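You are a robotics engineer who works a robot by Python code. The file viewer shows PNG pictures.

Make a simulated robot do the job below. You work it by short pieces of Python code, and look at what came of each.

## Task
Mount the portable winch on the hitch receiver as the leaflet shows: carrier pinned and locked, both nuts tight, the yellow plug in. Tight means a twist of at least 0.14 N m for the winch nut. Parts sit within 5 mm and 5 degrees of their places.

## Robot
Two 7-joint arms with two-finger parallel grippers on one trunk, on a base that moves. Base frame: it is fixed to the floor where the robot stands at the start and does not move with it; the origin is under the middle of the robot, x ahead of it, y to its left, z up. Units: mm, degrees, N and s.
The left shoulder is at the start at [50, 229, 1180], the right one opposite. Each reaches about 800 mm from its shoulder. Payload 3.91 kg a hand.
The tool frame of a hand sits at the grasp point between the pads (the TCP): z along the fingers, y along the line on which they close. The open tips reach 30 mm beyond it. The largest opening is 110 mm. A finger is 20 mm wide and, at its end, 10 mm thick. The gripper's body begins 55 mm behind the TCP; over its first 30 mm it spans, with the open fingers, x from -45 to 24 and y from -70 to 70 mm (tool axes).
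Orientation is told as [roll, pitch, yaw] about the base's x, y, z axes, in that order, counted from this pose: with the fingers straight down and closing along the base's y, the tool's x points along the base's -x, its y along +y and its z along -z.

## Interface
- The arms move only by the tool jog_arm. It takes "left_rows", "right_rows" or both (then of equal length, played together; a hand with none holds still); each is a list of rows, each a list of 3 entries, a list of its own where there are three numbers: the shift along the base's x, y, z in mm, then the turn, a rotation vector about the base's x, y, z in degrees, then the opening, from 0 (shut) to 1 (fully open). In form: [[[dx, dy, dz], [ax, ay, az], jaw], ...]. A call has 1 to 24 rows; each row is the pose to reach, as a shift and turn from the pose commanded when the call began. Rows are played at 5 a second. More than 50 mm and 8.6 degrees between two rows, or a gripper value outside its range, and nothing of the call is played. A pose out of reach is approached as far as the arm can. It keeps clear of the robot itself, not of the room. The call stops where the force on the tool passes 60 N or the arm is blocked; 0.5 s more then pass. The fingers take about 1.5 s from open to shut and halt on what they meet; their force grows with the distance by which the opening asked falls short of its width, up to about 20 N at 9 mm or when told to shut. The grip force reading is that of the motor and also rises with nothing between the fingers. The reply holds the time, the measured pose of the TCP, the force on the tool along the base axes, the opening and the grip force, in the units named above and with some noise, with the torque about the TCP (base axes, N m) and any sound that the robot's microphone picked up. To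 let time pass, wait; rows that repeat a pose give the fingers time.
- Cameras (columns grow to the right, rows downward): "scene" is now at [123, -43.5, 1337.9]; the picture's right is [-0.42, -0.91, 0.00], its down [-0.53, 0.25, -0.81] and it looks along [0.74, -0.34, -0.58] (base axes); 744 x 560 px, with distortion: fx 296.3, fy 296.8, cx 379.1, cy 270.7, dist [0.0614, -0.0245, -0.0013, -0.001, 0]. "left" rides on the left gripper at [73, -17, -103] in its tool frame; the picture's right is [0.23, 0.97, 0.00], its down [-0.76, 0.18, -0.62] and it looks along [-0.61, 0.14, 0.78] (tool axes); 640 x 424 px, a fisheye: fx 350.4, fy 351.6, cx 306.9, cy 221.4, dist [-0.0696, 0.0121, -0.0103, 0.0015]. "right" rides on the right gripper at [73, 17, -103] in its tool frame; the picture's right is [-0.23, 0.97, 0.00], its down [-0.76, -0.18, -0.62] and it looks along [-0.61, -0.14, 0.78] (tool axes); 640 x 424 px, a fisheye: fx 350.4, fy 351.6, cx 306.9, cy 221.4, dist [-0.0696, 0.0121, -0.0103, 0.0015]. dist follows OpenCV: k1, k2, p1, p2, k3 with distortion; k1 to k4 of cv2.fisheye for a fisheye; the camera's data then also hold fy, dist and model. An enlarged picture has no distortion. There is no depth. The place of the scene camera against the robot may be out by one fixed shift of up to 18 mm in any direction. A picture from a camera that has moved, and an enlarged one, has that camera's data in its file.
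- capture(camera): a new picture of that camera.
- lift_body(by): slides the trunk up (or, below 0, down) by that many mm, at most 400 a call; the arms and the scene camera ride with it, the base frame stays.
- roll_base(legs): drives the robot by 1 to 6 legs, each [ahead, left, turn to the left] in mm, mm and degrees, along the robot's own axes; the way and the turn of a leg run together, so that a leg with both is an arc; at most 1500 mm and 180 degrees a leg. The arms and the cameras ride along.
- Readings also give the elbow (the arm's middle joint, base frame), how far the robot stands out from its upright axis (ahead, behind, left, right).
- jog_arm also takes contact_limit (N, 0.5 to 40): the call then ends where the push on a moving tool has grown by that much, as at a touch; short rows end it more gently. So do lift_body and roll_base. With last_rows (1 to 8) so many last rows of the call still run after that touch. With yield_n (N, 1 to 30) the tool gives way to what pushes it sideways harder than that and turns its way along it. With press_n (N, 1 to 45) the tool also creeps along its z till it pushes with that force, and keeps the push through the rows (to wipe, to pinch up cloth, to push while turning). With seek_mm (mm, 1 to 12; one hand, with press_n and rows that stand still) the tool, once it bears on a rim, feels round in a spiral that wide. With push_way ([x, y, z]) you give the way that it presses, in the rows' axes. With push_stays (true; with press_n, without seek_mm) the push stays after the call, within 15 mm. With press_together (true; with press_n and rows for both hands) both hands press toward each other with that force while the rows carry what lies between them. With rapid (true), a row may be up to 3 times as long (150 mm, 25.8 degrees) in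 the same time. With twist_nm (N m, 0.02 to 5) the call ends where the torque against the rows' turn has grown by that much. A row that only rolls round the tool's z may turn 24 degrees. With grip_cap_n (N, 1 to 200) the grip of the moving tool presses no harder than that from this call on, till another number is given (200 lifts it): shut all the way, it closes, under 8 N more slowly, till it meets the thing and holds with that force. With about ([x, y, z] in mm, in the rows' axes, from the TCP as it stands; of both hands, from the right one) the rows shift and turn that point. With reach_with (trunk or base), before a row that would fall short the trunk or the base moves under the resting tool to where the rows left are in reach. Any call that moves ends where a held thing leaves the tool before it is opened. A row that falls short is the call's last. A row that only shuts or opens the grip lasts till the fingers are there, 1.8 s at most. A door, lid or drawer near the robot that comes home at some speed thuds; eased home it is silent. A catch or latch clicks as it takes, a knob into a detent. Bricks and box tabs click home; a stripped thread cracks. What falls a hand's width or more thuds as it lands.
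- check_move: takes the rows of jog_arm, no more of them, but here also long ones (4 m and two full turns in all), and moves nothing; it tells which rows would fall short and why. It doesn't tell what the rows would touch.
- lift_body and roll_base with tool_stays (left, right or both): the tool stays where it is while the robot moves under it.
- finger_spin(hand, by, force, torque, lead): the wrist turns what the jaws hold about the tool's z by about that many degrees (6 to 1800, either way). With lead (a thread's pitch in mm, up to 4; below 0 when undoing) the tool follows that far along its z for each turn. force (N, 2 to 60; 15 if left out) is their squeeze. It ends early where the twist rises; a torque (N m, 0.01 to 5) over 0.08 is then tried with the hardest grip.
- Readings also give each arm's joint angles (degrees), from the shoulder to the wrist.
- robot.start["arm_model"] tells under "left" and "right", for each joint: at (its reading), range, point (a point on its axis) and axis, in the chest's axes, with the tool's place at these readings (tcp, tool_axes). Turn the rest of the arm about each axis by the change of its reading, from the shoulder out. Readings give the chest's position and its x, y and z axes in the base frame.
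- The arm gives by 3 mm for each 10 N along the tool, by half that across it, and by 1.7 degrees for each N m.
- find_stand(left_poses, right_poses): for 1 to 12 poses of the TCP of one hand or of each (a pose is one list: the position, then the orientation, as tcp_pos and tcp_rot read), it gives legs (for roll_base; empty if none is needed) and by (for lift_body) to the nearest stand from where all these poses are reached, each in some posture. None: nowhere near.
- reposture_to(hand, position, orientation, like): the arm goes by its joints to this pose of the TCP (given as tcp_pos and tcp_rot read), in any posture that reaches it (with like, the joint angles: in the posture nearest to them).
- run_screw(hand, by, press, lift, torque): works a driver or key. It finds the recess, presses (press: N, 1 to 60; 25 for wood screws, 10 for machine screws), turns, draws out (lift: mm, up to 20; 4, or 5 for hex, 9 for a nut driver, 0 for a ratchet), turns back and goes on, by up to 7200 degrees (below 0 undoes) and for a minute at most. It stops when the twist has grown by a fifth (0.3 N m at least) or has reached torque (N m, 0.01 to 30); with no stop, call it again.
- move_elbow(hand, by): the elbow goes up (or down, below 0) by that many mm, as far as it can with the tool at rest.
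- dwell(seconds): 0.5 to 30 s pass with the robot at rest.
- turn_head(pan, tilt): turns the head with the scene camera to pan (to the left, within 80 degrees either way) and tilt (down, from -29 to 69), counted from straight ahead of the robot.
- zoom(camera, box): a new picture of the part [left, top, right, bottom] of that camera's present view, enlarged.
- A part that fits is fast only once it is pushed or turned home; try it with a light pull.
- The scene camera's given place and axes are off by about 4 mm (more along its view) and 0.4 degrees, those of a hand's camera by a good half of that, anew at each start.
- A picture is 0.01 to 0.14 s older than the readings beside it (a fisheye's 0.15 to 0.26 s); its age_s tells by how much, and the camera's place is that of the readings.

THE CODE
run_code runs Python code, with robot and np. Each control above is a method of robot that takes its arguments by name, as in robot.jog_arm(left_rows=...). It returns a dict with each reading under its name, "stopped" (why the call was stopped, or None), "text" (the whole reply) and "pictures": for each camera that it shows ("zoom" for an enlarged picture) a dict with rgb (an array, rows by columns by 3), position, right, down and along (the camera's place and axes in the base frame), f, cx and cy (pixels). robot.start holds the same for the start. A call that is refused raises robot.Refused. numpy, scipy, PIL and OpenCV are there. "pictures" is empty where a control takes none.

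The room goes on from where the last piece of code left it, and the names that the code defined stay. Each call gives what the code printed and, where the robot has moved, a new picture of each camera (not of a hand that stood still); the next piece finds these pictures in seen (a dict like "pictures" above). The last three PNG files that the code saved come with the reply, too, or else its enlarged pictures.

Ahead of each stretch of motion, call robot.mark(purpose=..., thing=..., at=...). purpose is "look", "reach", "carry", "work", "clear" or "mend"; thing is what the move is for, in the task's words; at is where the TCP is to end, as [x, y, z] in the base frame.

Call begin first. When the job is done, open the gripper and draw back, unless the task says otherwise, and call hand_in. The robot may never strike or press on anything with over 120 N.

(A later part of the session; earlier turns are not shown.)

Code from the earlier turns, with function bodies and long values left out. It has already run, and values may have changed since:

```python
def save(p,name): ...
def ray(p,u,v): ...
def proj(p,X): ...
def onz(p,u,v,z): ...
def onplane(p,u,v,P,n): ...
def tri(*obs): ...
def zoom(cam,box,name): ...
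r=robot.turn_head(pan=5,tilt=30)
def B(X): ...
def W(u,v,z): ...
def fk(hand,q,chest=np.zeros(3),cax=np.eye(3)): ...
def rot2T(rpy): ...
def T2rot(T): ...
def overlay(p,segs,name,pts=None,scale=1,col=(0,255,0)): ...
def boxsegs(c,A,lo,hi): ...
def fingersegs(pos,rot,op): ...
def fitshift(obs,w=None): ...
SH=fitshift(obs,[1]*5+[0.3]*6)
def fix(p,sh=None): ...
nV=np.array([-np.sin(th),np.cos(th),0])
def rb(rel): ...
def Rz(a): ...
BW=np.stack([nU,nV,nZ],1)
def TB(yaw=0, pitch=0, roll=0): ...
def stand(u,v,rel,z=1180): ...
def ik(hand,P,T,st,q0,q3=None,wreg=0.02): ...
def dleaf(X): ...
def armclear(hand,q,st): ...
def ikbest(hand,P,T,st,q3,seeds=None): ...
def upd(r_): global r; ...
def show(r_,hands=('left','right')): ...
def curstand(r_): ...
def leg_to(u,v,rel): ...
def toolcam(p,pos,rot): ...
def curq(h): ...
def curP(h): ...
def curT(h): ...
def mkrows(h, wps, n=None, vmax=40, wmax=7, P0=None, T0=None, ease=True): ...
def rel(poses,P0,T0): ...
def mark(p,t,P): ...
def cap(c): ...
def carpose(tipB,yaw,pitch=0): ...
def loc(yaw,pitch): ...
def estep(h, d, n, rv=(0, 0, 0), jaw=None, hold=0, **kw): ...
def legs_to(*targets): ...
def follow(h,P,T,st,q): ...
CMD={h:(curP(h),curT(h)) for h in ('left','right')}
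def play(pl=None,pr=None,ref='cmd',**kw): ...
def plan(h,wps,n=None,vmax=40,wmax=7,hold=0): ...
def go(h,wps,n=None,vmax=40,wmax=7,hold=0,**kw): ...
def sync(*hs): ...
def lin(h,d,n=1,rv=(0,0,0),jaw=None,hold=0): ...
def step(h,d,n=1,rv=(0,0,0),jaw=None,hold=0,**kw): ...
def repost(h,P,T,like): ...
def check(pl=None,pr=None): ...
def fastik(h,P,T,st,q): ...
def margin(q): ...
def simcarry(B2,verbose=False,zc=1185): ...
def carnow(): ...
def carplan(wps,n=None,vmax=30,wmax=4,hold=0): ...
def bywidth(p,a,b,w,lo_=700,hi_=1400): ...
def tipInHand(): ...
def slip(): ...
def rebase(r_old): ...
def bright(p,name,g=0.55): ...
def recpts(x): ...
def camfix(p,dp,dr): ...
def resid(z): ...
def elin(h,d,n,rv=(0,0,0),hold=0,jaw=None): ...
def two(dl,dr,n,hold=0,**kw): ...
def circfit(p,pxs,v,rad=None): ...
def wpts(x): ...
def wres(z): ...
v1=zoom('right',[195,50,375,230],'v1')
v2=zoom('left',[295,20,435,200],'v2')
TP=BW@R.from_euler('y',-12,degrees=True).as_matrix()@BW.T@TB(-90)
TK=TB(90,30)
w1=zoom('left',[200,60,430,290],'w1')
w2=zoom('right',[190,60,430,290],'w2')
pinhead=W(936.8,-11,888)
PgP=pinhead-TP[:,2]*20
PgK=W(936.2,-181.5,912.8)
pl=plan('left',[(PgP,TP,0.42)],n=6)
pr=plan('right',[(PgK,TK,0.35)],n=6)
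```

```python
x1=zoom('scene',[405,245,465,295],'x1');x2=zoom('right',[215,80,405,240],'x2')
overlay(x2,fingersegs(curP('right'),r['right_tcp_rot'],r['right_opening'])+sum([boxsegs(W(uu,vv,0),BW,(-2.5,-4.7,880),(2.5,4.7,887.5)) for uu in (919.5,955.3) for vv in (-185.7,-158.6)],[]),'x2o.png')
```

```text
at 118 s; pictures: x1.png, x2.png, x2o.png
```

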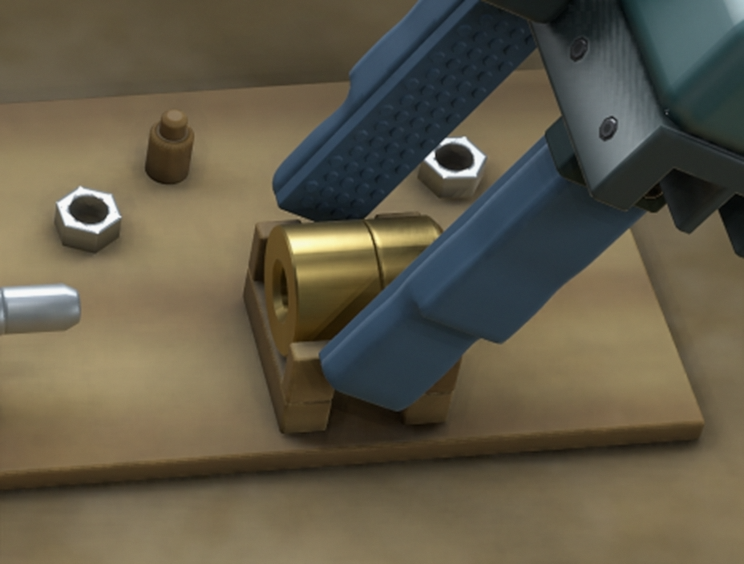

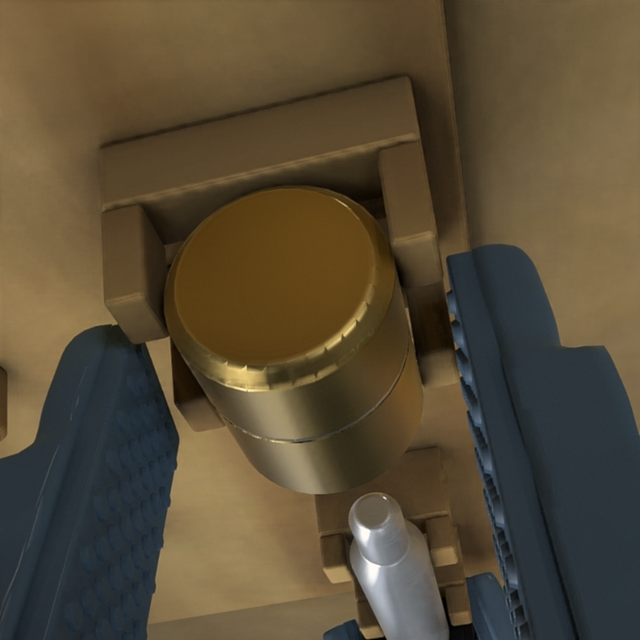

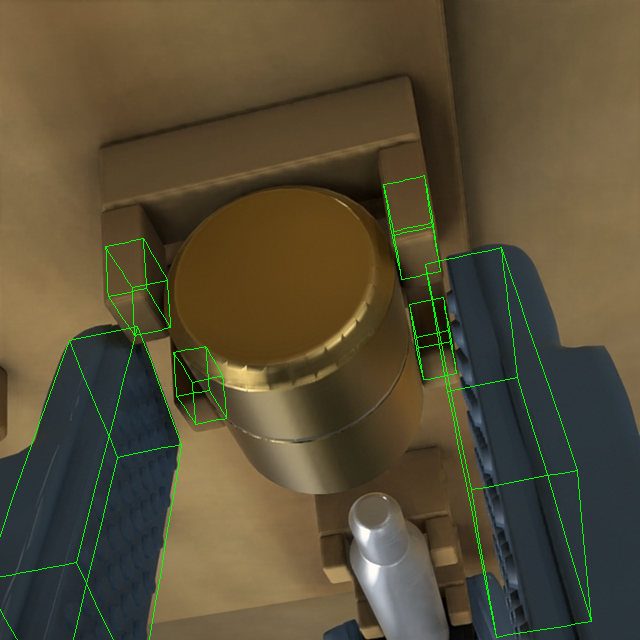

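```python
mark('mend','lock',W(937,-180.5,914.5))
step('right',(0,0,0),jaw=0.42);show(r,('right',))
```

```text
stopped: None t 118.8
right B [ 936.48 -181.4   912.8 ] rot [  0.1 -29.8  89.7] F [ 0.15 -0.17 -0.7 ] M [-0.    0.01 -0.02] open 45.7 gf 0.1 q [ 75.  34. -98.  56. 120. -60. -81.] elb [ 671. -368. 1186.] [570, 570, 553]
base [ 365.17   20.43 1260.2 ] 0.0 head [-5.1, 47.9]
at 119 s; pictures: scene, right
```

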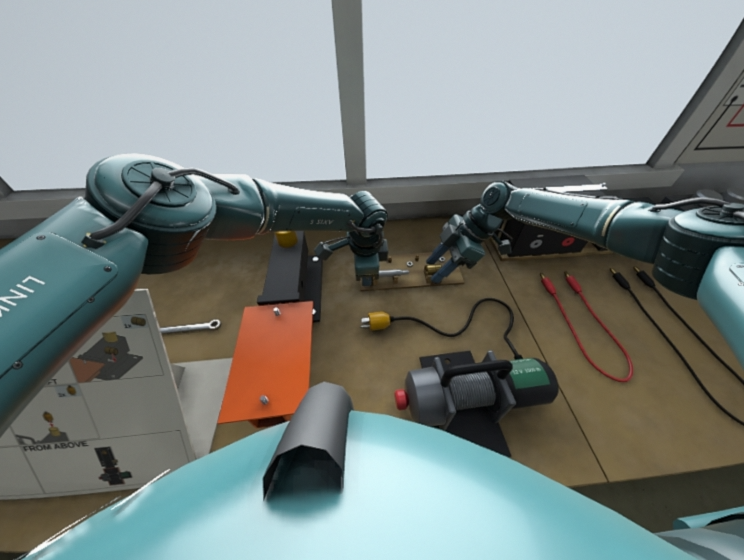

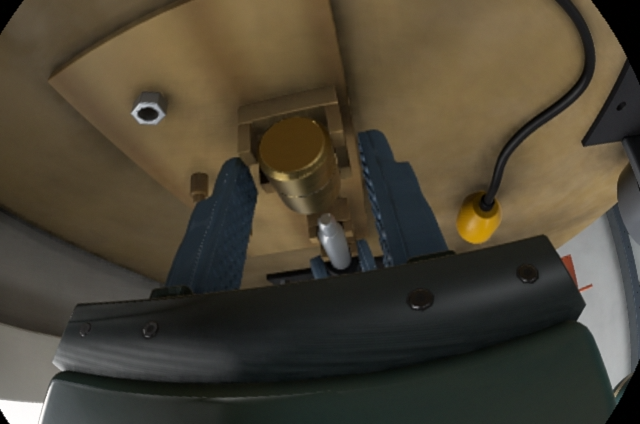

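```python
step('right',(0.6,-0.3,1.9),n=1);step('right',(0,0,0),jaw=0.0,hold=5);show(r,('right',))
x2=zoom('right',[215,80,405,240],'x2')
```

```text
stopped: None t 121.4
right B [ 937.85 -182.28  914.4 ] rot [  0.  -29.7  90.2] F [ 0.72 -1.16  2.8 ] M [ 0.03 -0.03 -0.02] open 27.3 gf 20.3 q [ 75.  34. -98.  56. 120. -61. -81.] elb [ 672. -364. 1189.] [570, 570, 553]
base [ 365.17   20.43 1260.2 ] 0.0 head [-5.1, 47.9]
at 121 s; pictures: scene, right, x2.png
```

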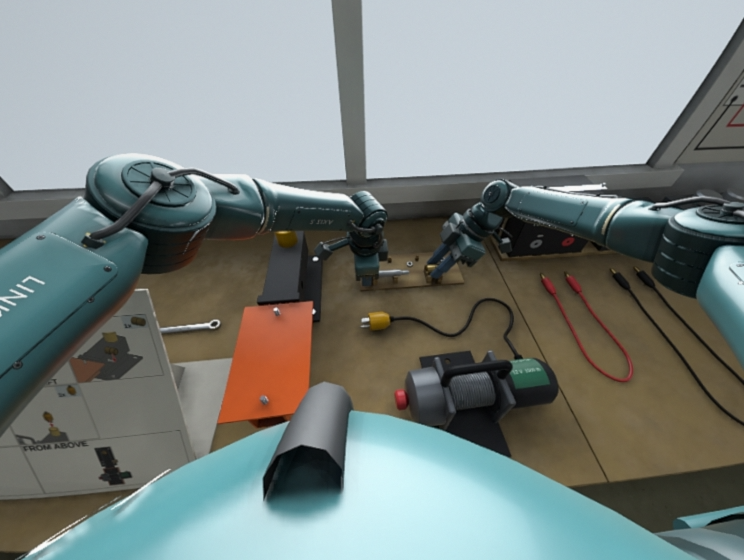

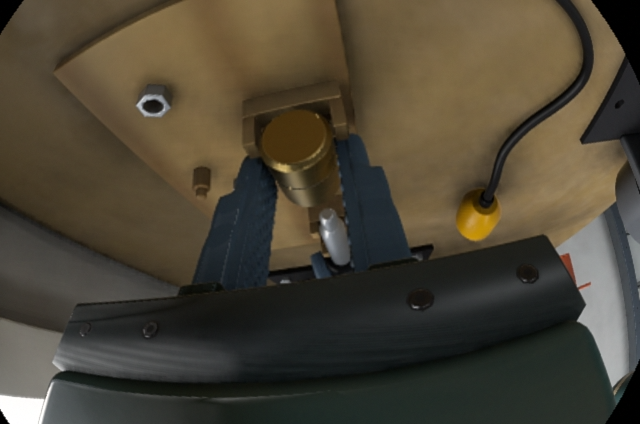

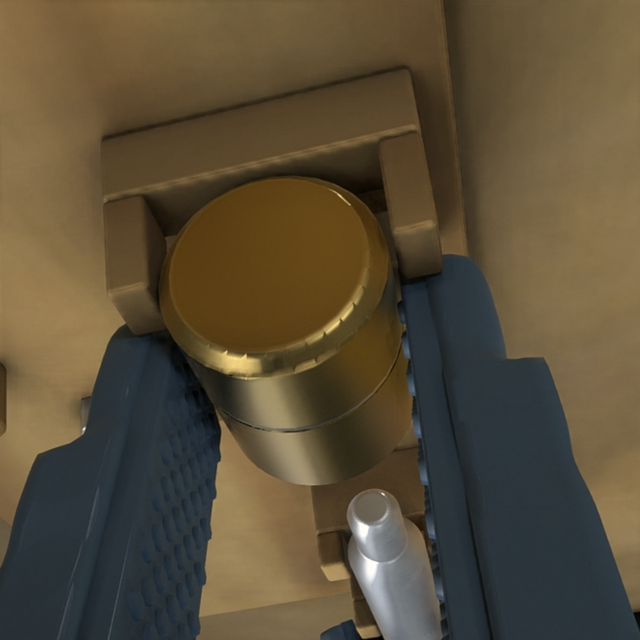

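```python
S22=dict(seen);r22=r;x2a=x2
mark('carry','pin',W(880,290,957))
play(elin('left',(0,0,14),3,hold=3),elin('right',(0,0,12),3,hold=3));show(r)
x2=zoom('right',[215,80,405,240],'x2');x1=zoom('scene',[350,235,470,300],'x1')
```

```text
stopped: None t 122.7
left B [932.32 -10.66 922.8 ] rot [ 11.8   0.2 -89.9] F [ 0.29  0.49 -1.  ] M [ 0.06 -0.03  0.02] open 26.8 gf 20.0 q [  89.   -7. -127.   52.  -78.   55.  150.] elb [ 721.  196. 1241.] [132, 131, 313]
right B [ 938.44 -182.95  925.1 ] rot [  0.1 -29.8  90.1] F [ 0.17  0.15 -1.2 ] M [ 0.02 -0.01 -0.02] open 27.3 gf 20.1 q [ 76.  35. -98.  57. 120. -62. -80.] elb [ 671. -369. 1193.] [570, 570, 552]
base [ 365.17   20.43 1260.2 ] 0.0 head [-5.1, 47.9]
at 123 s; pictures: scene, right, left, x2.png, x1.png
```

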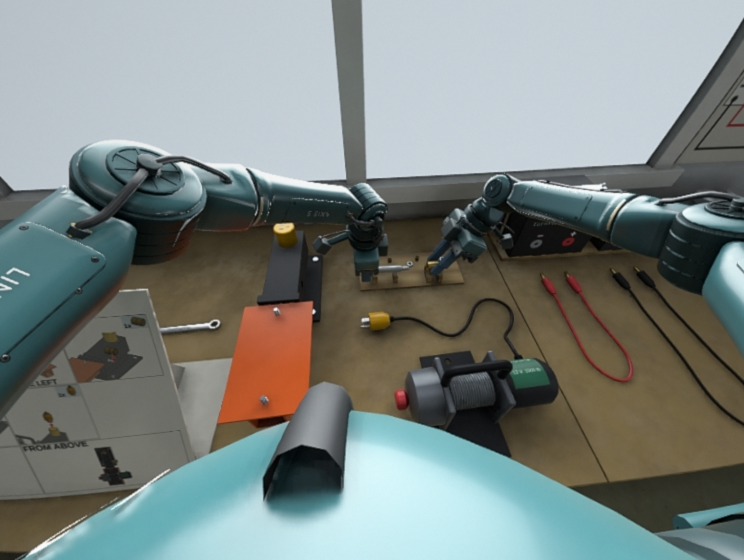

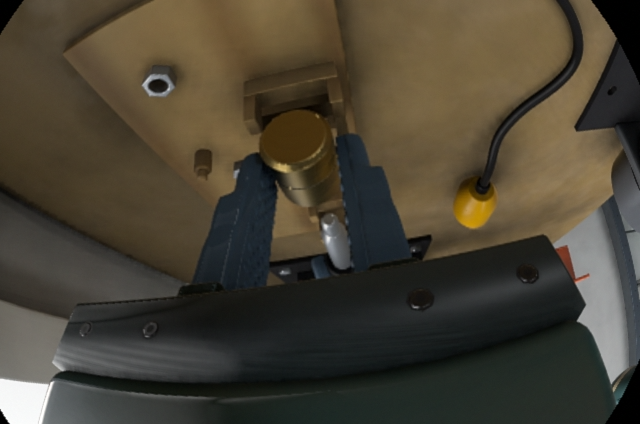

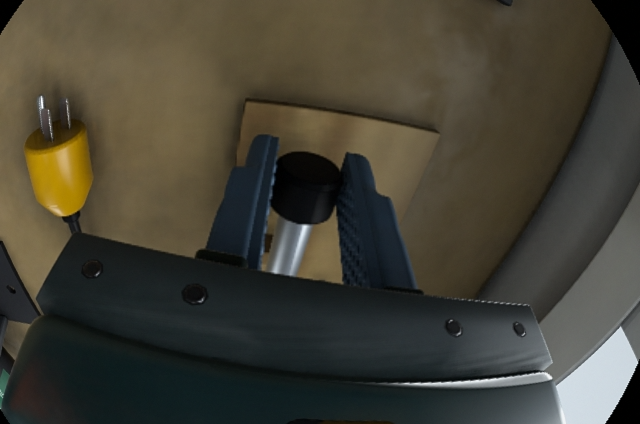

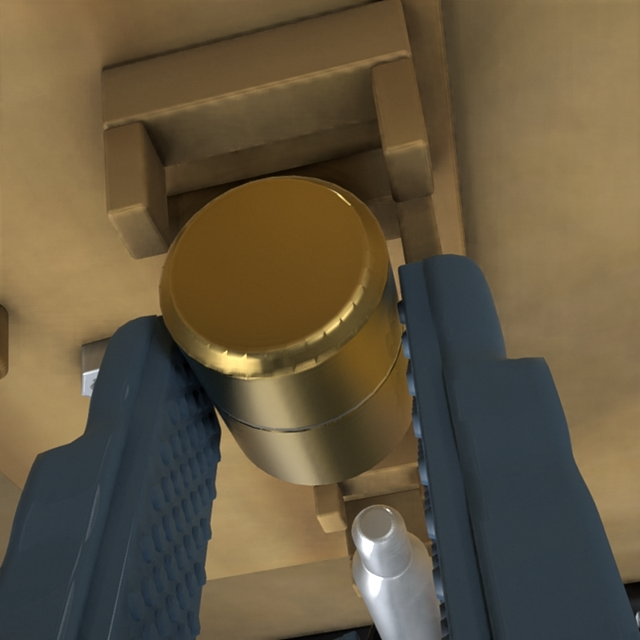

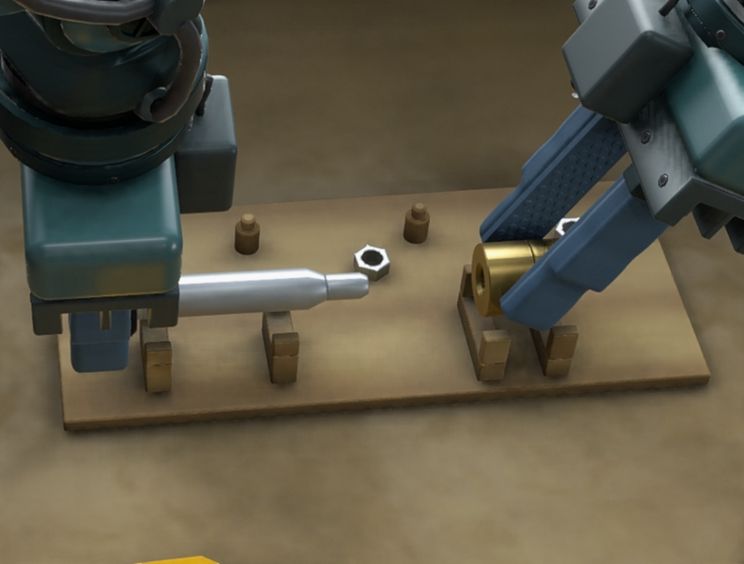

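```python
TPi=TB(-90+0.3)
pl=plan('left',[(W(915,10,1000),TP,0.0),(W(888,130,1040),TPi,0.0),(W(880,275,1025),TPi,0.0),(W(879.5,291,957.6),TPi,0.0)],vmax=32)
pr=plan('right',[(W(930,-165,965),TK,0.0),(W(895,-60,975),TK,0.0),(W(880.5,30,963.2),TK,0.0)],n=len(pl))
print(len(pl),check(pl,pr),min(np.linalg.norm(a[0]-b[0]) for a,b in zip(pl,pr)))
play(pl,pr);show(r)
y1=zoom('left',[190,100,430,300],'y1');bright(y1,'y1.png',0.7)
c=proj(cap('scene'),W(880,230,937))[0];y2=zoom('scene',[c[0]-50,c[1]-40,c[0]+50,c[1]+40],'y2')
```

```text
17 every row is in reach 169.3223504504971
stopped: None t 126.7
left B [880.5  292.09 958.8 ] rot [ -0.   -0.1 -89.8] F [-0.26 -0.17 -1.4 ] M [ 0.01 -0.02  0.03] open 26.8 gf 20.2 q [  98.   41. -124.   84.  -80.   62.  129.] elb [ 659.  441. 1286.] [173, 100, 154]
right B [881.63  31.24 963.4 ] rot [  0.1 -30.1  90.2] F [-0.36 -0.2  -0.7 ] M [-0.03 -0.03 -0.01] open 27.3 gf 20.7 q [  83.   19. -105.   75.  110.  -48.  -44.] elb [ 708. -292. 1223.] [540, 353, 332]
base [ 365.19   20.34 1263.5 ] 0.0 head [-5.1, 47.9]
at 127 s; pictures: scene, right, left, y1.png, y2.png
```

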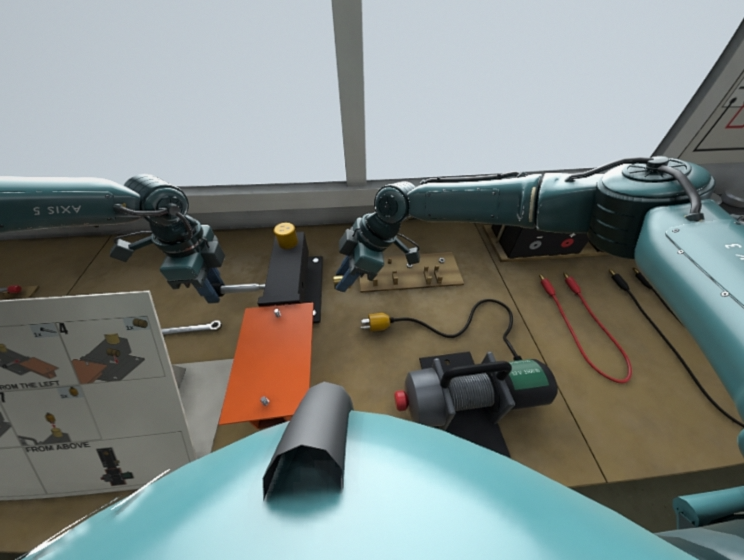

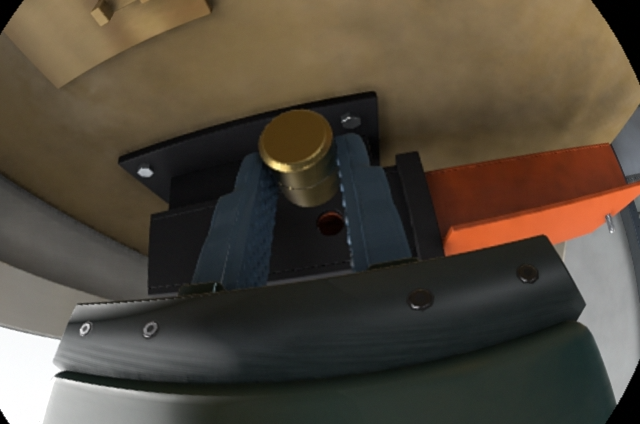

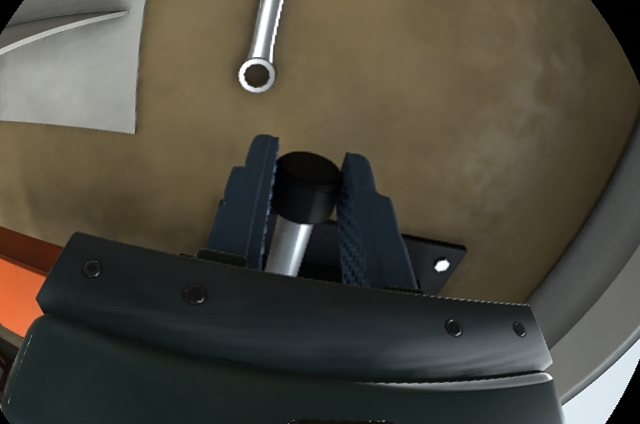

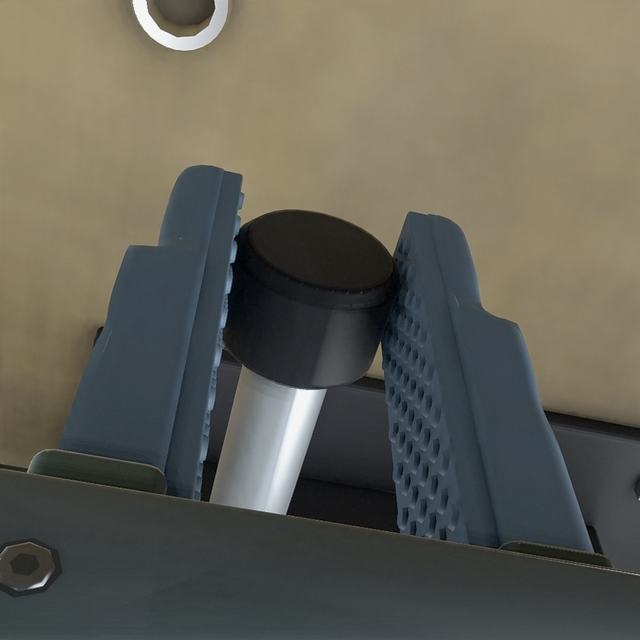

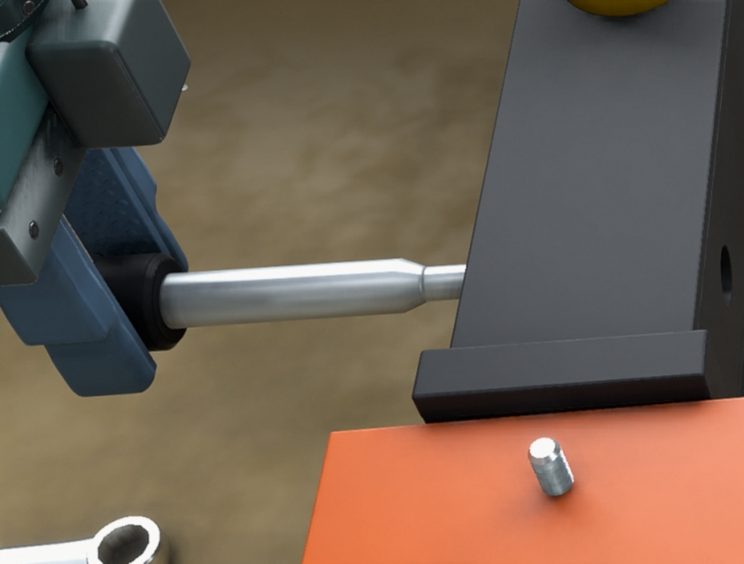

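```python
mark('work','pin',W(880,195,956))
P0=CMD['left'][0]
pl=[(P0+W(-0.8,-3,-1.5),TPi,0.0)]+[(P0+W(-0.8+0.5*k/19,-3-5*k,-1.5),TPi,0.0) for k in range(1,20)]
play(pl=pl,contact_limit=8);show(r,('left',))
```

```text
stopped: stopped in row 20 (left hand): the force on the tool changed by as much as was asked; the commanded pose now lies on the row's line, as far along as the tool got t 131.4
left B [880.71 200.66 954.8 ] rot [ -0.1   0.  -89.8] F [-0.53  1.62 -5.4 ] M [0.12 0.02 0.01] open 26.8 gf 19.9 q [  96.   30. -122.   83.  -80.   62.  140.] elb [ 691.  390. 1281.] [159, 106, 163]
base [ 365.22   20.24 1263.5 ] -0.10000000000000142 head [-5.1, 47.9]
  > stopped in row 20 (left hand): the force on the tool changed by as much as was asked; the commanded pose now lies on the row's line, as far along as the tool got
at 131 s; pictures: scene, left
```

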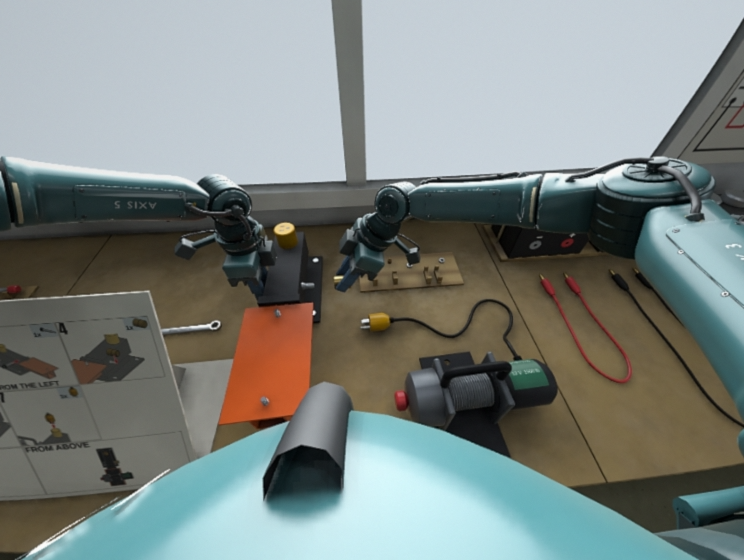

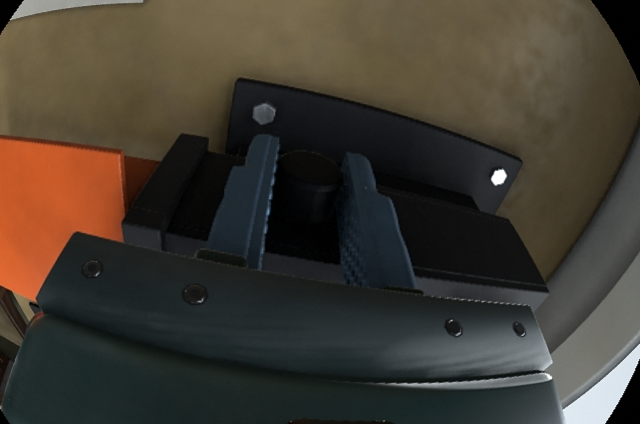

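```python
play(pl=elin('left',(0,-10,-1.2),5,hold=2),contact_limit=10);show(r,('left',))
y1=zoom('left',[200,100,420,290],'y1');bright(y1,'y1.png',0.5)
y3=zoom('right',[240,100,420,270],'y3');bright(y3,'y3.png',0.6)
c=proj(cap('scene'),W(880,130,937))[0];y2=zoom('scene',[c[0]-60,c[1]-45,c[0]+60,c[1]+45],'y2')
```

```text
stopped: stopped in row 4 (left hand): the force on the tool changed by as much as was asked; the commanded pose now lies on the row's line, as far along as the tool got t 132.8
left B [880.81 200.27 954.6 ] rot [ -0.2   0.1 -89.7] F [-0.54  2.86 -3.8 ] M [ 0.07  0.03 -0.02] open 26.8 gf 20.3 q [  96.   30. -122.   83.  -80.   62.  140.] elb [ 691.  390. 1281.] [158, 105, 163]
base [ 365.22   20.24 1263.5 ] -0.10000000000000142 head [-5.1, 47.9]
  > stopped in row 4 (left hand): the force on the tool changed by as much as was asked; the commanded pose now lies on the row's line, as far along as the tool got
at 133 s; pictures: scene, y1.png, y3.png, y2.png
```

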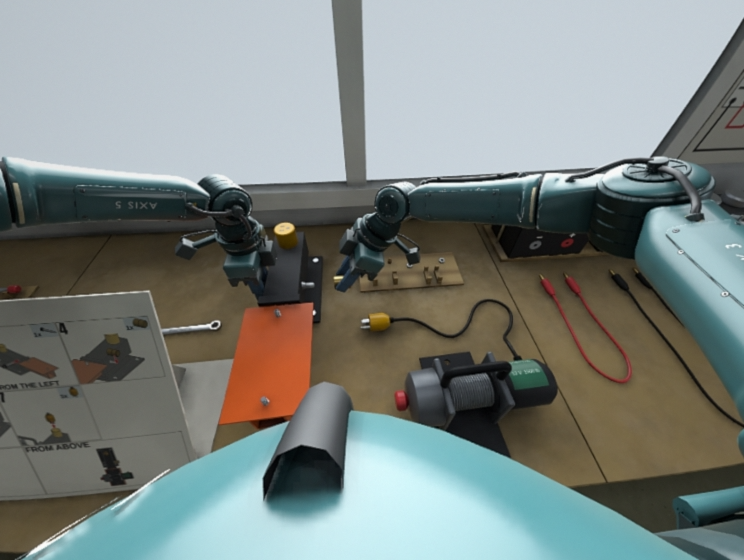

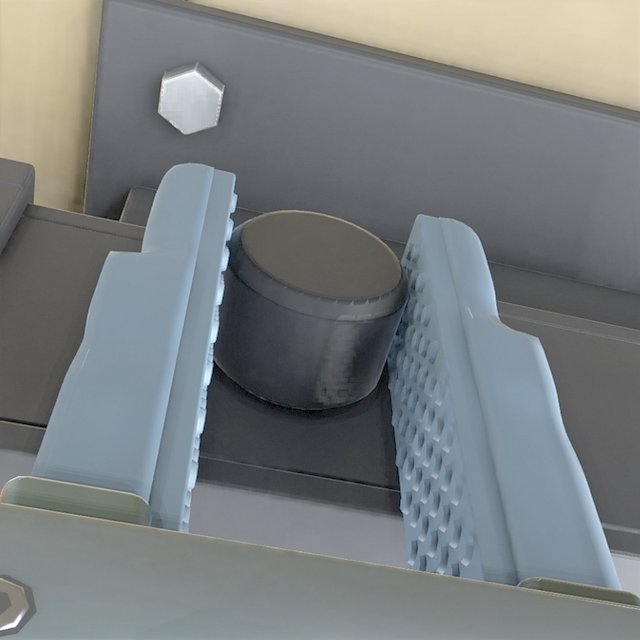

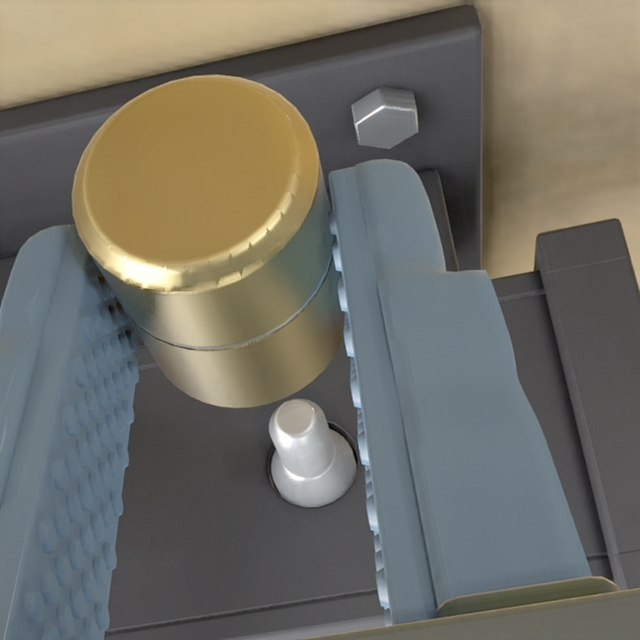

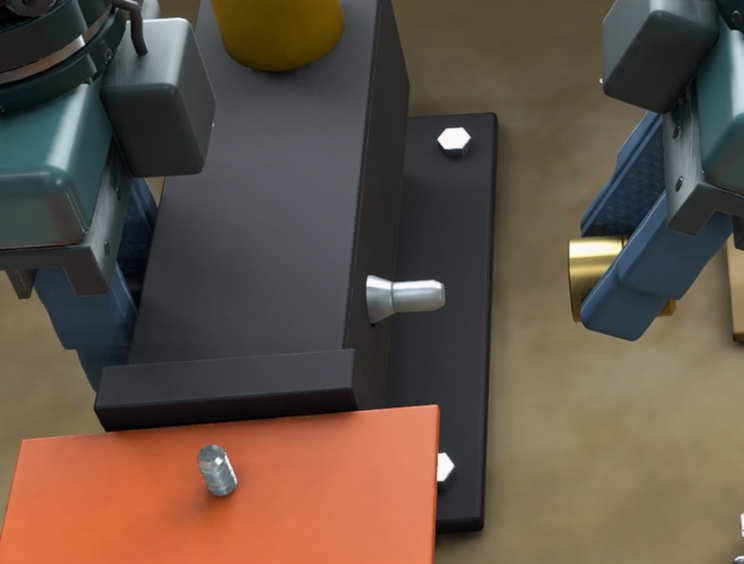

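```python
zl=curP('left')[2]-21.3
print('axis z',zl,'head end',B(onz(y1,321,252,zl)),'head inner top',B(onz(y1,305,410,zl+14)),'wall top edge',B(onz(y1,197,463,zl+32.5)),B(onz(y1,400,501,zl+32.5)),'wall bottom edge',B(onz(y1,80,213,zl-31)))
print('right cam hole',circfit(y3,[(266,470),(275,440),(345,428),(359,455),(345,492),(312,508),(280,497)],120.5))
for vv in (97,100): print(vv,B(onplane(y3,295,416,W(0,vv,0),nV)))
y2c=camfix(y2,SH+np.array([-6,8,2]),np.array([-0.36,-0.44,0]))
print('scene tip',B(onz(y2c,445,294,935)),'hole',B(onz(y2c,372,299,935)),'lock face',B(onz(y2c,573,279,936)))
print(tri((y3,295,416),(y2c,445,294))[0]@BW)
tc=toolcam(y3,curP('right'),r['right_tcp_rot'])
Tr=curT('right');ax=Tr.T@nV
c0=onplane(tc,197,170,[0,0,0],[0,1,0]);print('lock end face centre in tool',c0,B(curP('right')+Tr@c0))
print(circfit(y3,[(72,205),(100,128),(160,82),(215,75),(280,97),(318,150),(312,215),(260,268),(180,292),(115,280)],24.5))
print(circfit(y3,[(141,340),(185,392),(250,408),(300,390),(340,345)],59))
```

```text
axis z 933.3000000000001 head end [880.95 204.22 933.3 ] head inner top [883.19 184.44 947.3 ] wall top edge [867.8  186.73 965.8 ] [896.51 186.28 965.8 ] wall bottom edge [839.93 184.78 902.3 ]
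right cam hole (array([879.65, 937.25,   8.99]), np.float64(0.24877695803706956))
97 [879.62  97.   937.26]
100 [879.88 100.   935.97]
scene tip [879.97 102.32 935.  ] hole [879.95 126.36 935.  ] lock face [881.88  59.77 936.  ]
[880.06 102.34 934.94]
lock end face centre in tool [15.07  0.   28.8 ] [881.55  32.27 930.62]
(array([880.98, 937.56,  14.51]), np.float64(0.36447473777654515))
(array([881.27, 935.78,  15.33]), np.float64(0.3682195871966396))
at 133 s; pictures: none, as the robot has not moved
```

```python
mark('work','lock',W(880,88,964))
P0,T0=CMD['right'];PL,TL0=CMD['left']
pr=[(P0+W(-0.8,5,0.6),T0,0.0),(P0+W(-1.5,12,1.2),T0,0.0)]+[(P0+W(-1.5,12+4.3*k,1.2),T0,0.0) for k in range(1,13)]
pl=[(PL+W(0,-min(2.5,0.5*(k+1)),-0.5),TL0,0.0) for k in range(len(pr))]
play(pl,pr,contact_limit=16);show(r)
y3=zoom('right',[240,100,420,270],'y3');bright(y3,'y3.png',0.6)
c=proj(cap('scene'),W(880,130,937))[0];y2=zoom('scene',[c[0]-60,c[1]-45,c[0]+60,c[1]+45],'y2')
```

```text
stopped: None t 136.1
left B [880.84 200.17 954.6 ] rot [ -0.2   0.2 -89.7] F [-0.57  9.26 -3.9 ] M [ 0.08  0.01 -0.09] open 26.8 gf 20.0 q [  96.   30. -122.   83.  -81.   62.  140.] elb [ 692.  388. 1281.] [158, 106, 164]
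right B [879.99  89.12 961.4 ] rot [  0.1 -29.5  89.9] F [ -0.07 -10.77  -4.3 ] M [-0.23 -0.02 -0.03] open 27.3 gf 20.5 q [  82.   10. -104.   68.  108.  -48.  -40.] elb [ 719. -243. 1220.] [502, 300, 281]
base [ 365.19   20.34 1263.6 ] -0.10000000000000142 head [-5.1, 47.9]
  > heard: snap
at 136 s; pictures: scene, right, y3.png, y2.png
```

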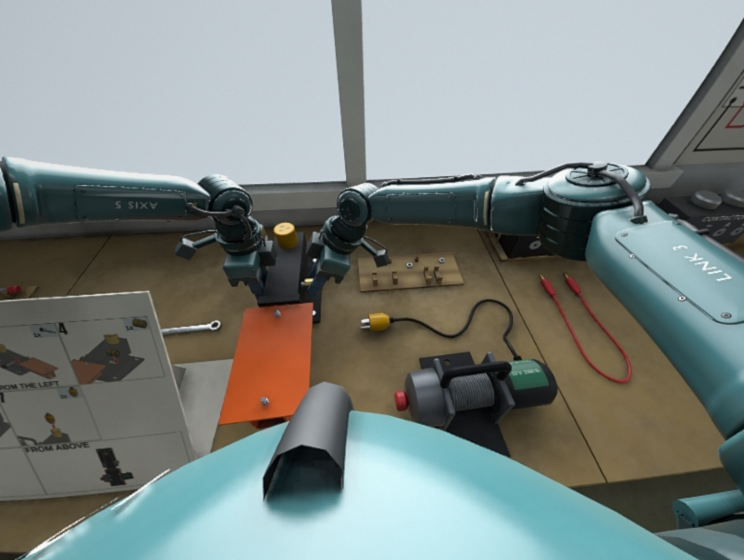

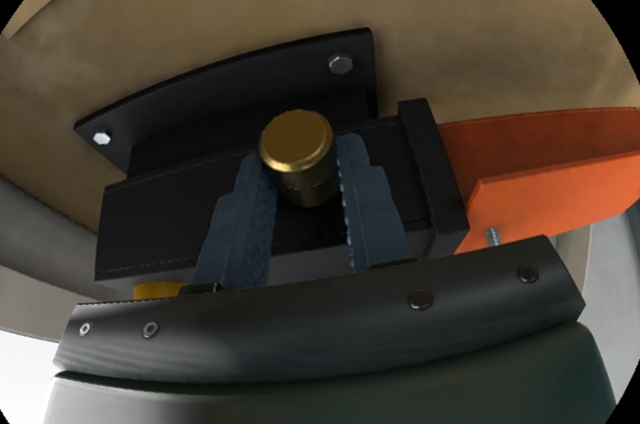

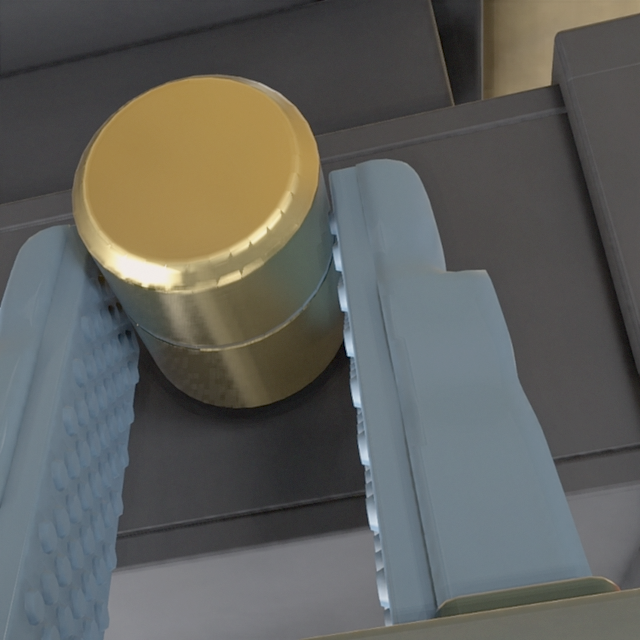

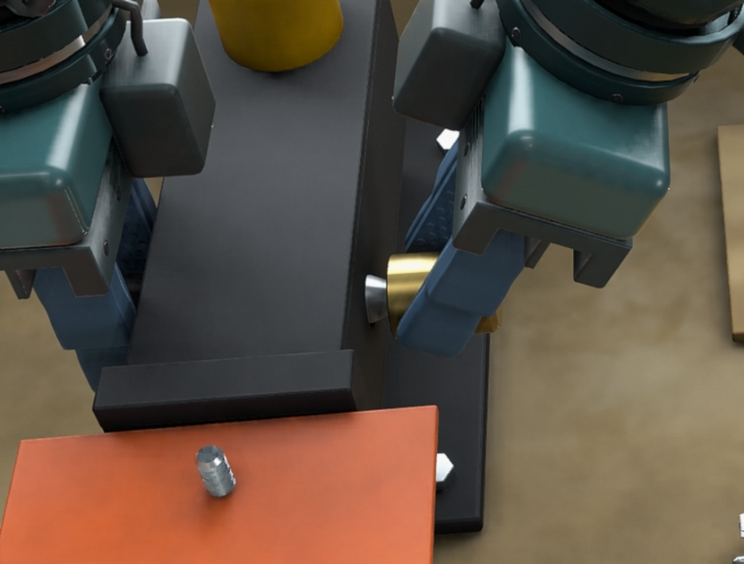

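```python
play(pl=lin('left',(0,2.5,0),3,hold=2),pr=lin('right',(0,-10,-1),3,hold=2));show(r)
```

```text
stopped: None t 137.2
left B [881.03 200.22 954.6 ] rot [ -0.2   0.1 -89.8] F [-2.28  1.99 -4.3 ] M [ 0.17  0.01 -0.09] open 26.8 gf 19.6 q [  96.   30. -122.   84.  -80.   63.  140.] elb [ 690.  391. 1282.] [157, 105, 164]
right B [879.7   88.63 961.4 ] rot [ -0.1 -30.5  90.1] F [ 4.78  5.8  -6.9 ] M [ 0.04 -0.06 -0.1 ] open 27.3 gf 19.7 q [  83.   10. -105.   70.  109.  -47.  -41.] elb [ 719. -246. 1217.] [505, 303, 284]
base [ 365.26   20.46 1261.1 ] 0.0 head [-5.1, 47.9]
at 137 s; pictures: scene
```

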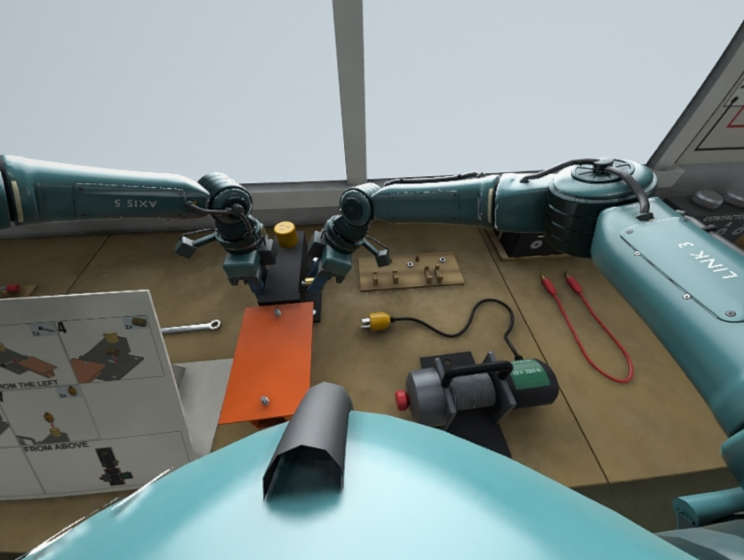

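```python
mark('clear','lock',W(880,60,1010))
play(lin('left',(0,0,0),jaw=0.42),lin('right',(0,4,0),jaw=0.42));sync();show(r)
TWn=TB(92.9)
PR=CMD['right'][0];PL=CMD['left'][0]
pr=plan('right',[(PR+W(0,-25,38),TK,0.42),(W(790,-60,1090),TB(92,12),0.42),(W(648.5,-163,1085),TWn,0.42)],vmax=36)
pl=plan('left',[(PL+W(0,12,50),None,0.42),(W(868,270,1090),TB(-90),0.42)],n=9)
print(len(pr),check(pl+[pl[-1]]*(len(pr)-9),pr))
mark('reach','winch',W(648.5,-163,1012))
play(pl,pr);show(r)
```

```text
stopped: None t 138.3
left B [879.25 198.72 955.4 ] rot [ -0.3   0.1 -89.9] F [0.46 0.22 0.1 ] M [-0.03  0.01 -0.01] open 46.2 gf 0.0 q [  96.   30. -122.   83.  -80.   63.  140.] elb [ 687.  389. 1280.] [157, 104, 163]
right B [879.48  86.71 962.4 ] rot [ -0.1 -30.5  90.1] F [-0.24 -0.27  0.  ] M [ 0.03 -0.    0.  ] open 46.5 gf 0.0 q [  83.   10. -105.   70.  109.  -47.  -41.] elb [ 717. -246. 1218.] [506, 304, 284]
base [ 365.19   20.34 1260.4 ] 0.0 head [-5.1, 47.9]
14 every row is in reach
stopped: None t 141.6
left B [ 868.61  269.23 1091.4 ] rot [  0.1   0.  -89.7] F [0.16 0.56 0.  ] M [-0.02 -0.01  0.01] open 46.2 gf 0.1 q [ 112.   44. -118.   92.  -75.   77.  132.] elb [ 637.  453. 1339.] [231, 184, 172]
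right B [ 647.62 -161.65 1086.6 ] rot [ 0.1  0.4 92.9] F [ 0.61 -0.36  0.7 ] M [-0.01 -0.   -0.01] open 46.5 gf 0.1 q [ 120.   53. -118.  141.   99.  -75.  -10.] elb [ 592. -444. 1351.] [573, 447, 432]
base [ 365.17   20.43 1260.7 ] 0.0 head [-5.1, 47.9]
at 142 s; pictures: scene, right, left
```

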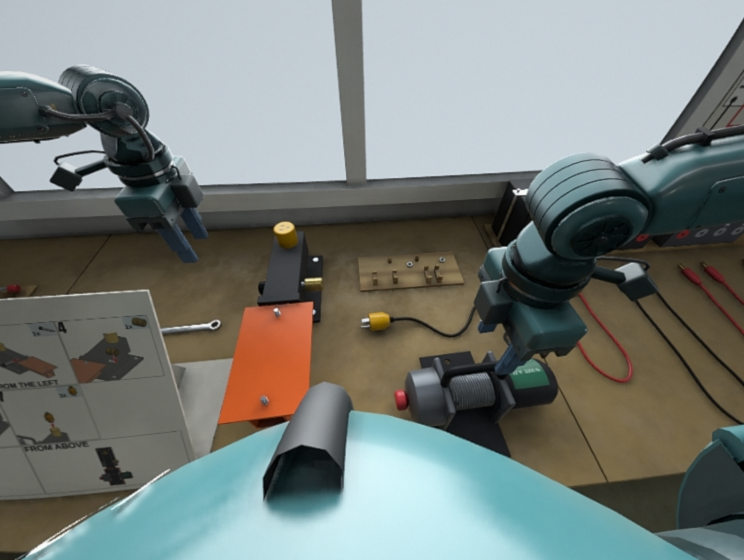

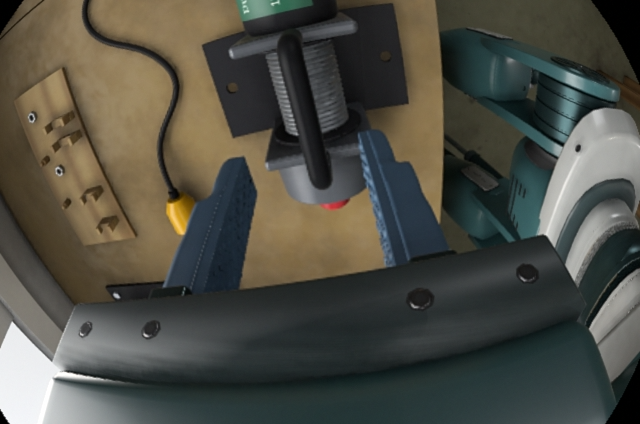

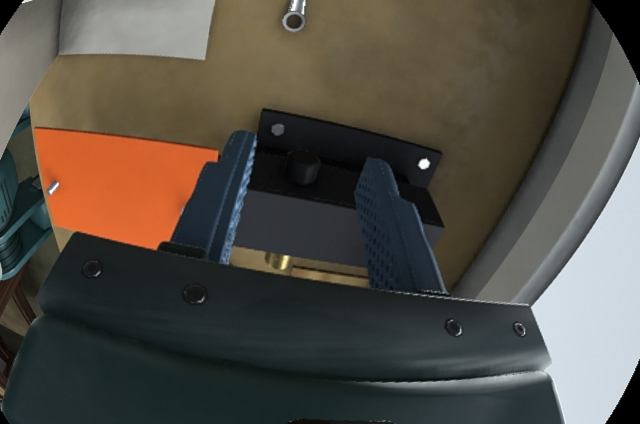

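```python
S23=dict(seen);r23=r
A1=zoom('right',[190,0,420,215],'A1');bright(A1,'A1.png',0.7)
A2=zoom('scene',[390,335,565,460],'A2');bright(A2,'A2.png',0.7)
A3=zoom('scene',[215,285,335,430],'A3')
```

```text
at 142 s; pictures: A1.png, A2.png, A3.png
```

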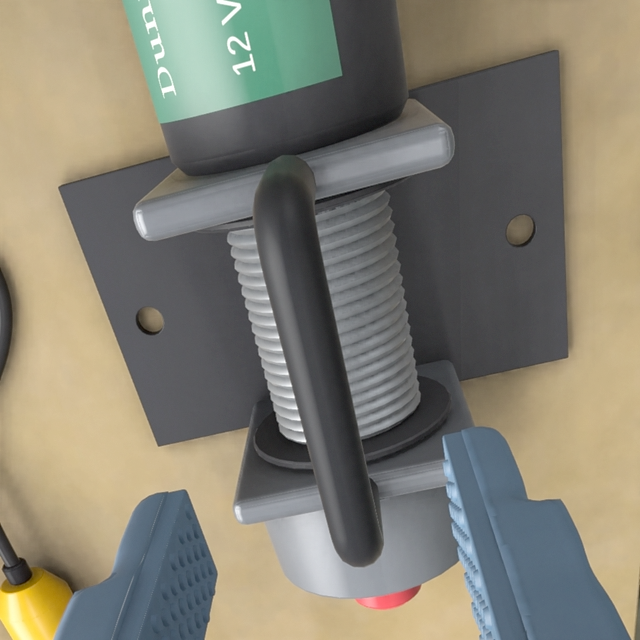

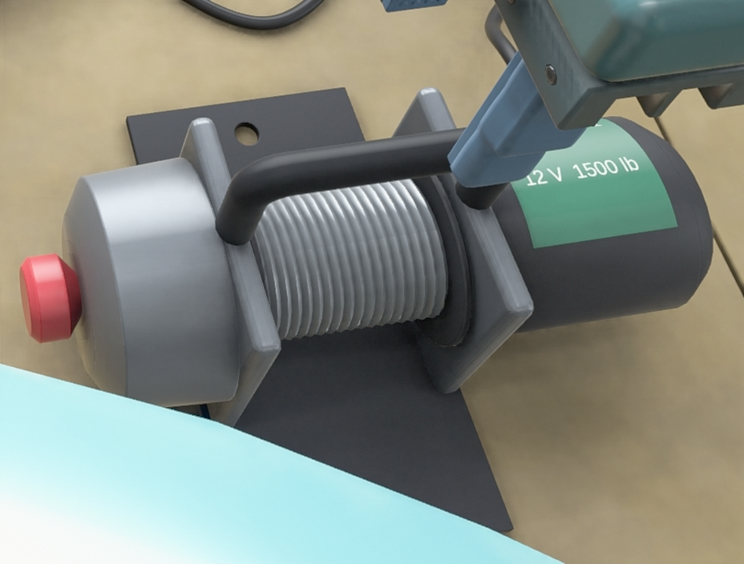

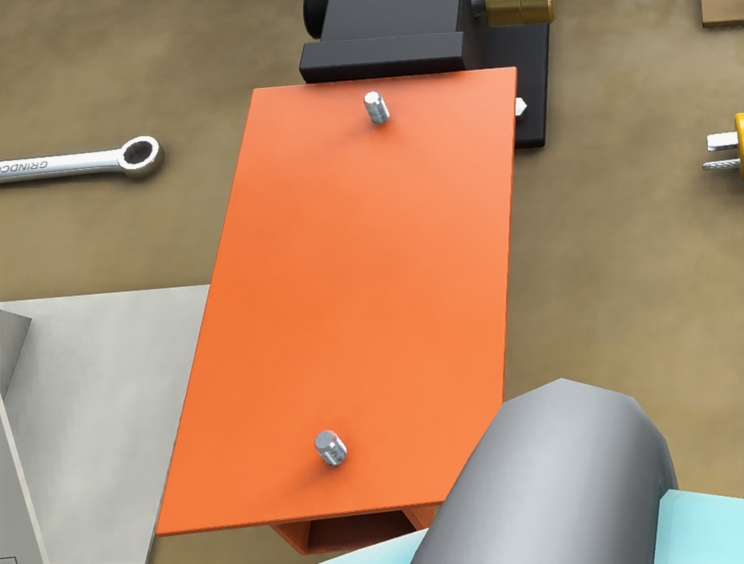

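```python
hB=onz(A1,150,320,865.4);hF=onz(A1,520,229,865.4);wc=(hB+hF)/2;d=hB-hF
print('holes',B(hB),B(hF),'centre',B(wc),'len',np.linalg.norm(d),'psi',np.degrees(np.arctan2(B(d)[1],B(d)[0])))
print('hole dia',np.linalg.norm(onz(A1,505,232,865.4)-onz(A1,536,226,865.4)))
print('corners',[B(onz(A1,*px,865.4)).round(1) for px in ((59,185),(558,50),(568,357),(158,446))])
n_=d/np.linalg.norm(d)
A2c=camfix(A2,SH+np.array([-6,8,2]),np.array([-0.36,-0.44,0]))
o,dd=ray(A2c,246,134);e=hB-o;e=e-dd*(e@dd);print('scene corr',e);A2c=camfix(A2c,e,np.zeros(3))
print('bar (scene)',B(onplane(A2c,360,163,wc,n_)),'top/bot',B(onplane(A2c,358,141,wc,n_)),B(onplane(A2c,362,186,wc,n_)),'foot',B(onplane(A2c,234,232,wc,n_)))
for z in (990,995,1000): print(z,[B(onz(A1,*px,z)).round(1) for px in ((270,320),(330,300),(312,470),(366,460))])
print('motor end',B(onz(A2c,712,225,916)),'knob',B(onz(A2c,28,300,916)))
A3c=camfix(A3,SH+np.array([-6,8,2])+e,np.array([-0.36,-0.44,0]))
print('studs',B(onz(A3c,373,98,982)),B(onz(A3c,328,440,982)),'base',B(onz(A3c,379,116,964.5)),B(onz(A3c,333,455,964)))
print('plate',[B(onz(A3c,*px,964.5)).round(1) for px in ((253,89),(517,67),(158,534))])
```

```text
holes [ 722.3  -157.36  865.4 ] [ 572.72 -164.6   865.4 ] centre [ 647.51 -160.98  865.4 ] len 149.7511308400605 psi 2.7685475847715066
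hole dia 11.690007225865656
corners [array([ 740.3, -209.3,  865.4]), array([ 559. , -217.3,  865.4]), array([ 553.8, -112.1,  865.4]), array([ 736.1, -104.1,  865.4])]
scene corr [ 0.58 -5.34  2.32]
bar (scene) [ 647.18 -154.09 1000.2 ] top/bot [ 646.93 -148.98 1018.17] [ 647.45 -159.76  980.1 ] foot [ 645.44 -118.2   954.21]
990 [array([ 659.2, -182. ,  990. ]), array([ 643.5, -184. ,  990. ]), array([ 656.4, -139.7,  990. ]), array([ 640.8, -140.1,  990. ])]
995 [array([ 658.6, -183.3,  995. ]), array([ 643.3, -185.3,  995. ]), array([ 655.9, -142.1,  995. ]), array([ 640.7, -142.4,  995. ])]
1000 [array([ 658. , -184.6, 1000. ]), array([ 643.1, -186.6, 1000. ]), array([ 655.4, -144.5, 1000. ]), array([ 640.5, -144.8, 1000. ])]
motor end [ 645.51 -315.36  916.  ] knob [641.63 -44.76 916.  ]
studs [790.37 150.57 982.  ] [640.39 145.85 982.  ] base [792.87 152.52 964.5 ] [641.69 149.16 964.  ]
plate [array([813.5, 213. , 964.5]), array([815.2,  91.3, 964.5]), array([619.4, 206.3, 964.5])]
at 142 s; pictures: none, as the robot has not moved
```

```python
TWn=TB(92.8)
PgW=wc+Rz(2.8)@W(0.5,-14,0);PgW[2]=1000
mark('reach','winch',PgW)
go('right',[(PgW+[0,0,40],TWn,0.38),(PgW,TWn,0.34)],vmax=20);show(r,('right',))
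step('right',(0,0,0),jaw=0.0,hold=7);show(r,('right',))
```

```text
stopped: None t 143.3
right B [ 647.86 -174.   1000.3 ] rot [ 0.2  0.4 92.9] F [-0.07 -0.53  0.4 ] M [0.04 0.   0.03] open 37.3 gf 0.1 q [ 106.   53. -126.  139.   78.  -68.   -7.] elb [ 608. -446. 1306.] [572, 436, 431]
base [ 365.17   20.43 1263.2 ] 0.0 head [-5.1, 47.9]
stopped: None t 145.5
right B [ 649.78 -174.22  998.9 ] rot [ 0.2  0.4 92.9] F [2.4  0.32 1.  ] M [ 0.01  0.01 -0.03] open 13.6 gf 19.7 q [ 106.   53. -126.  139.   78.  -68.   -8.] elb [ 608. -446. 1306.] [572, 436, 430]
base [ 365.17   20.43 1263.2 ] 0.0 head [-5.1, 47.9]
at 146 s; pictures: scene, right
```

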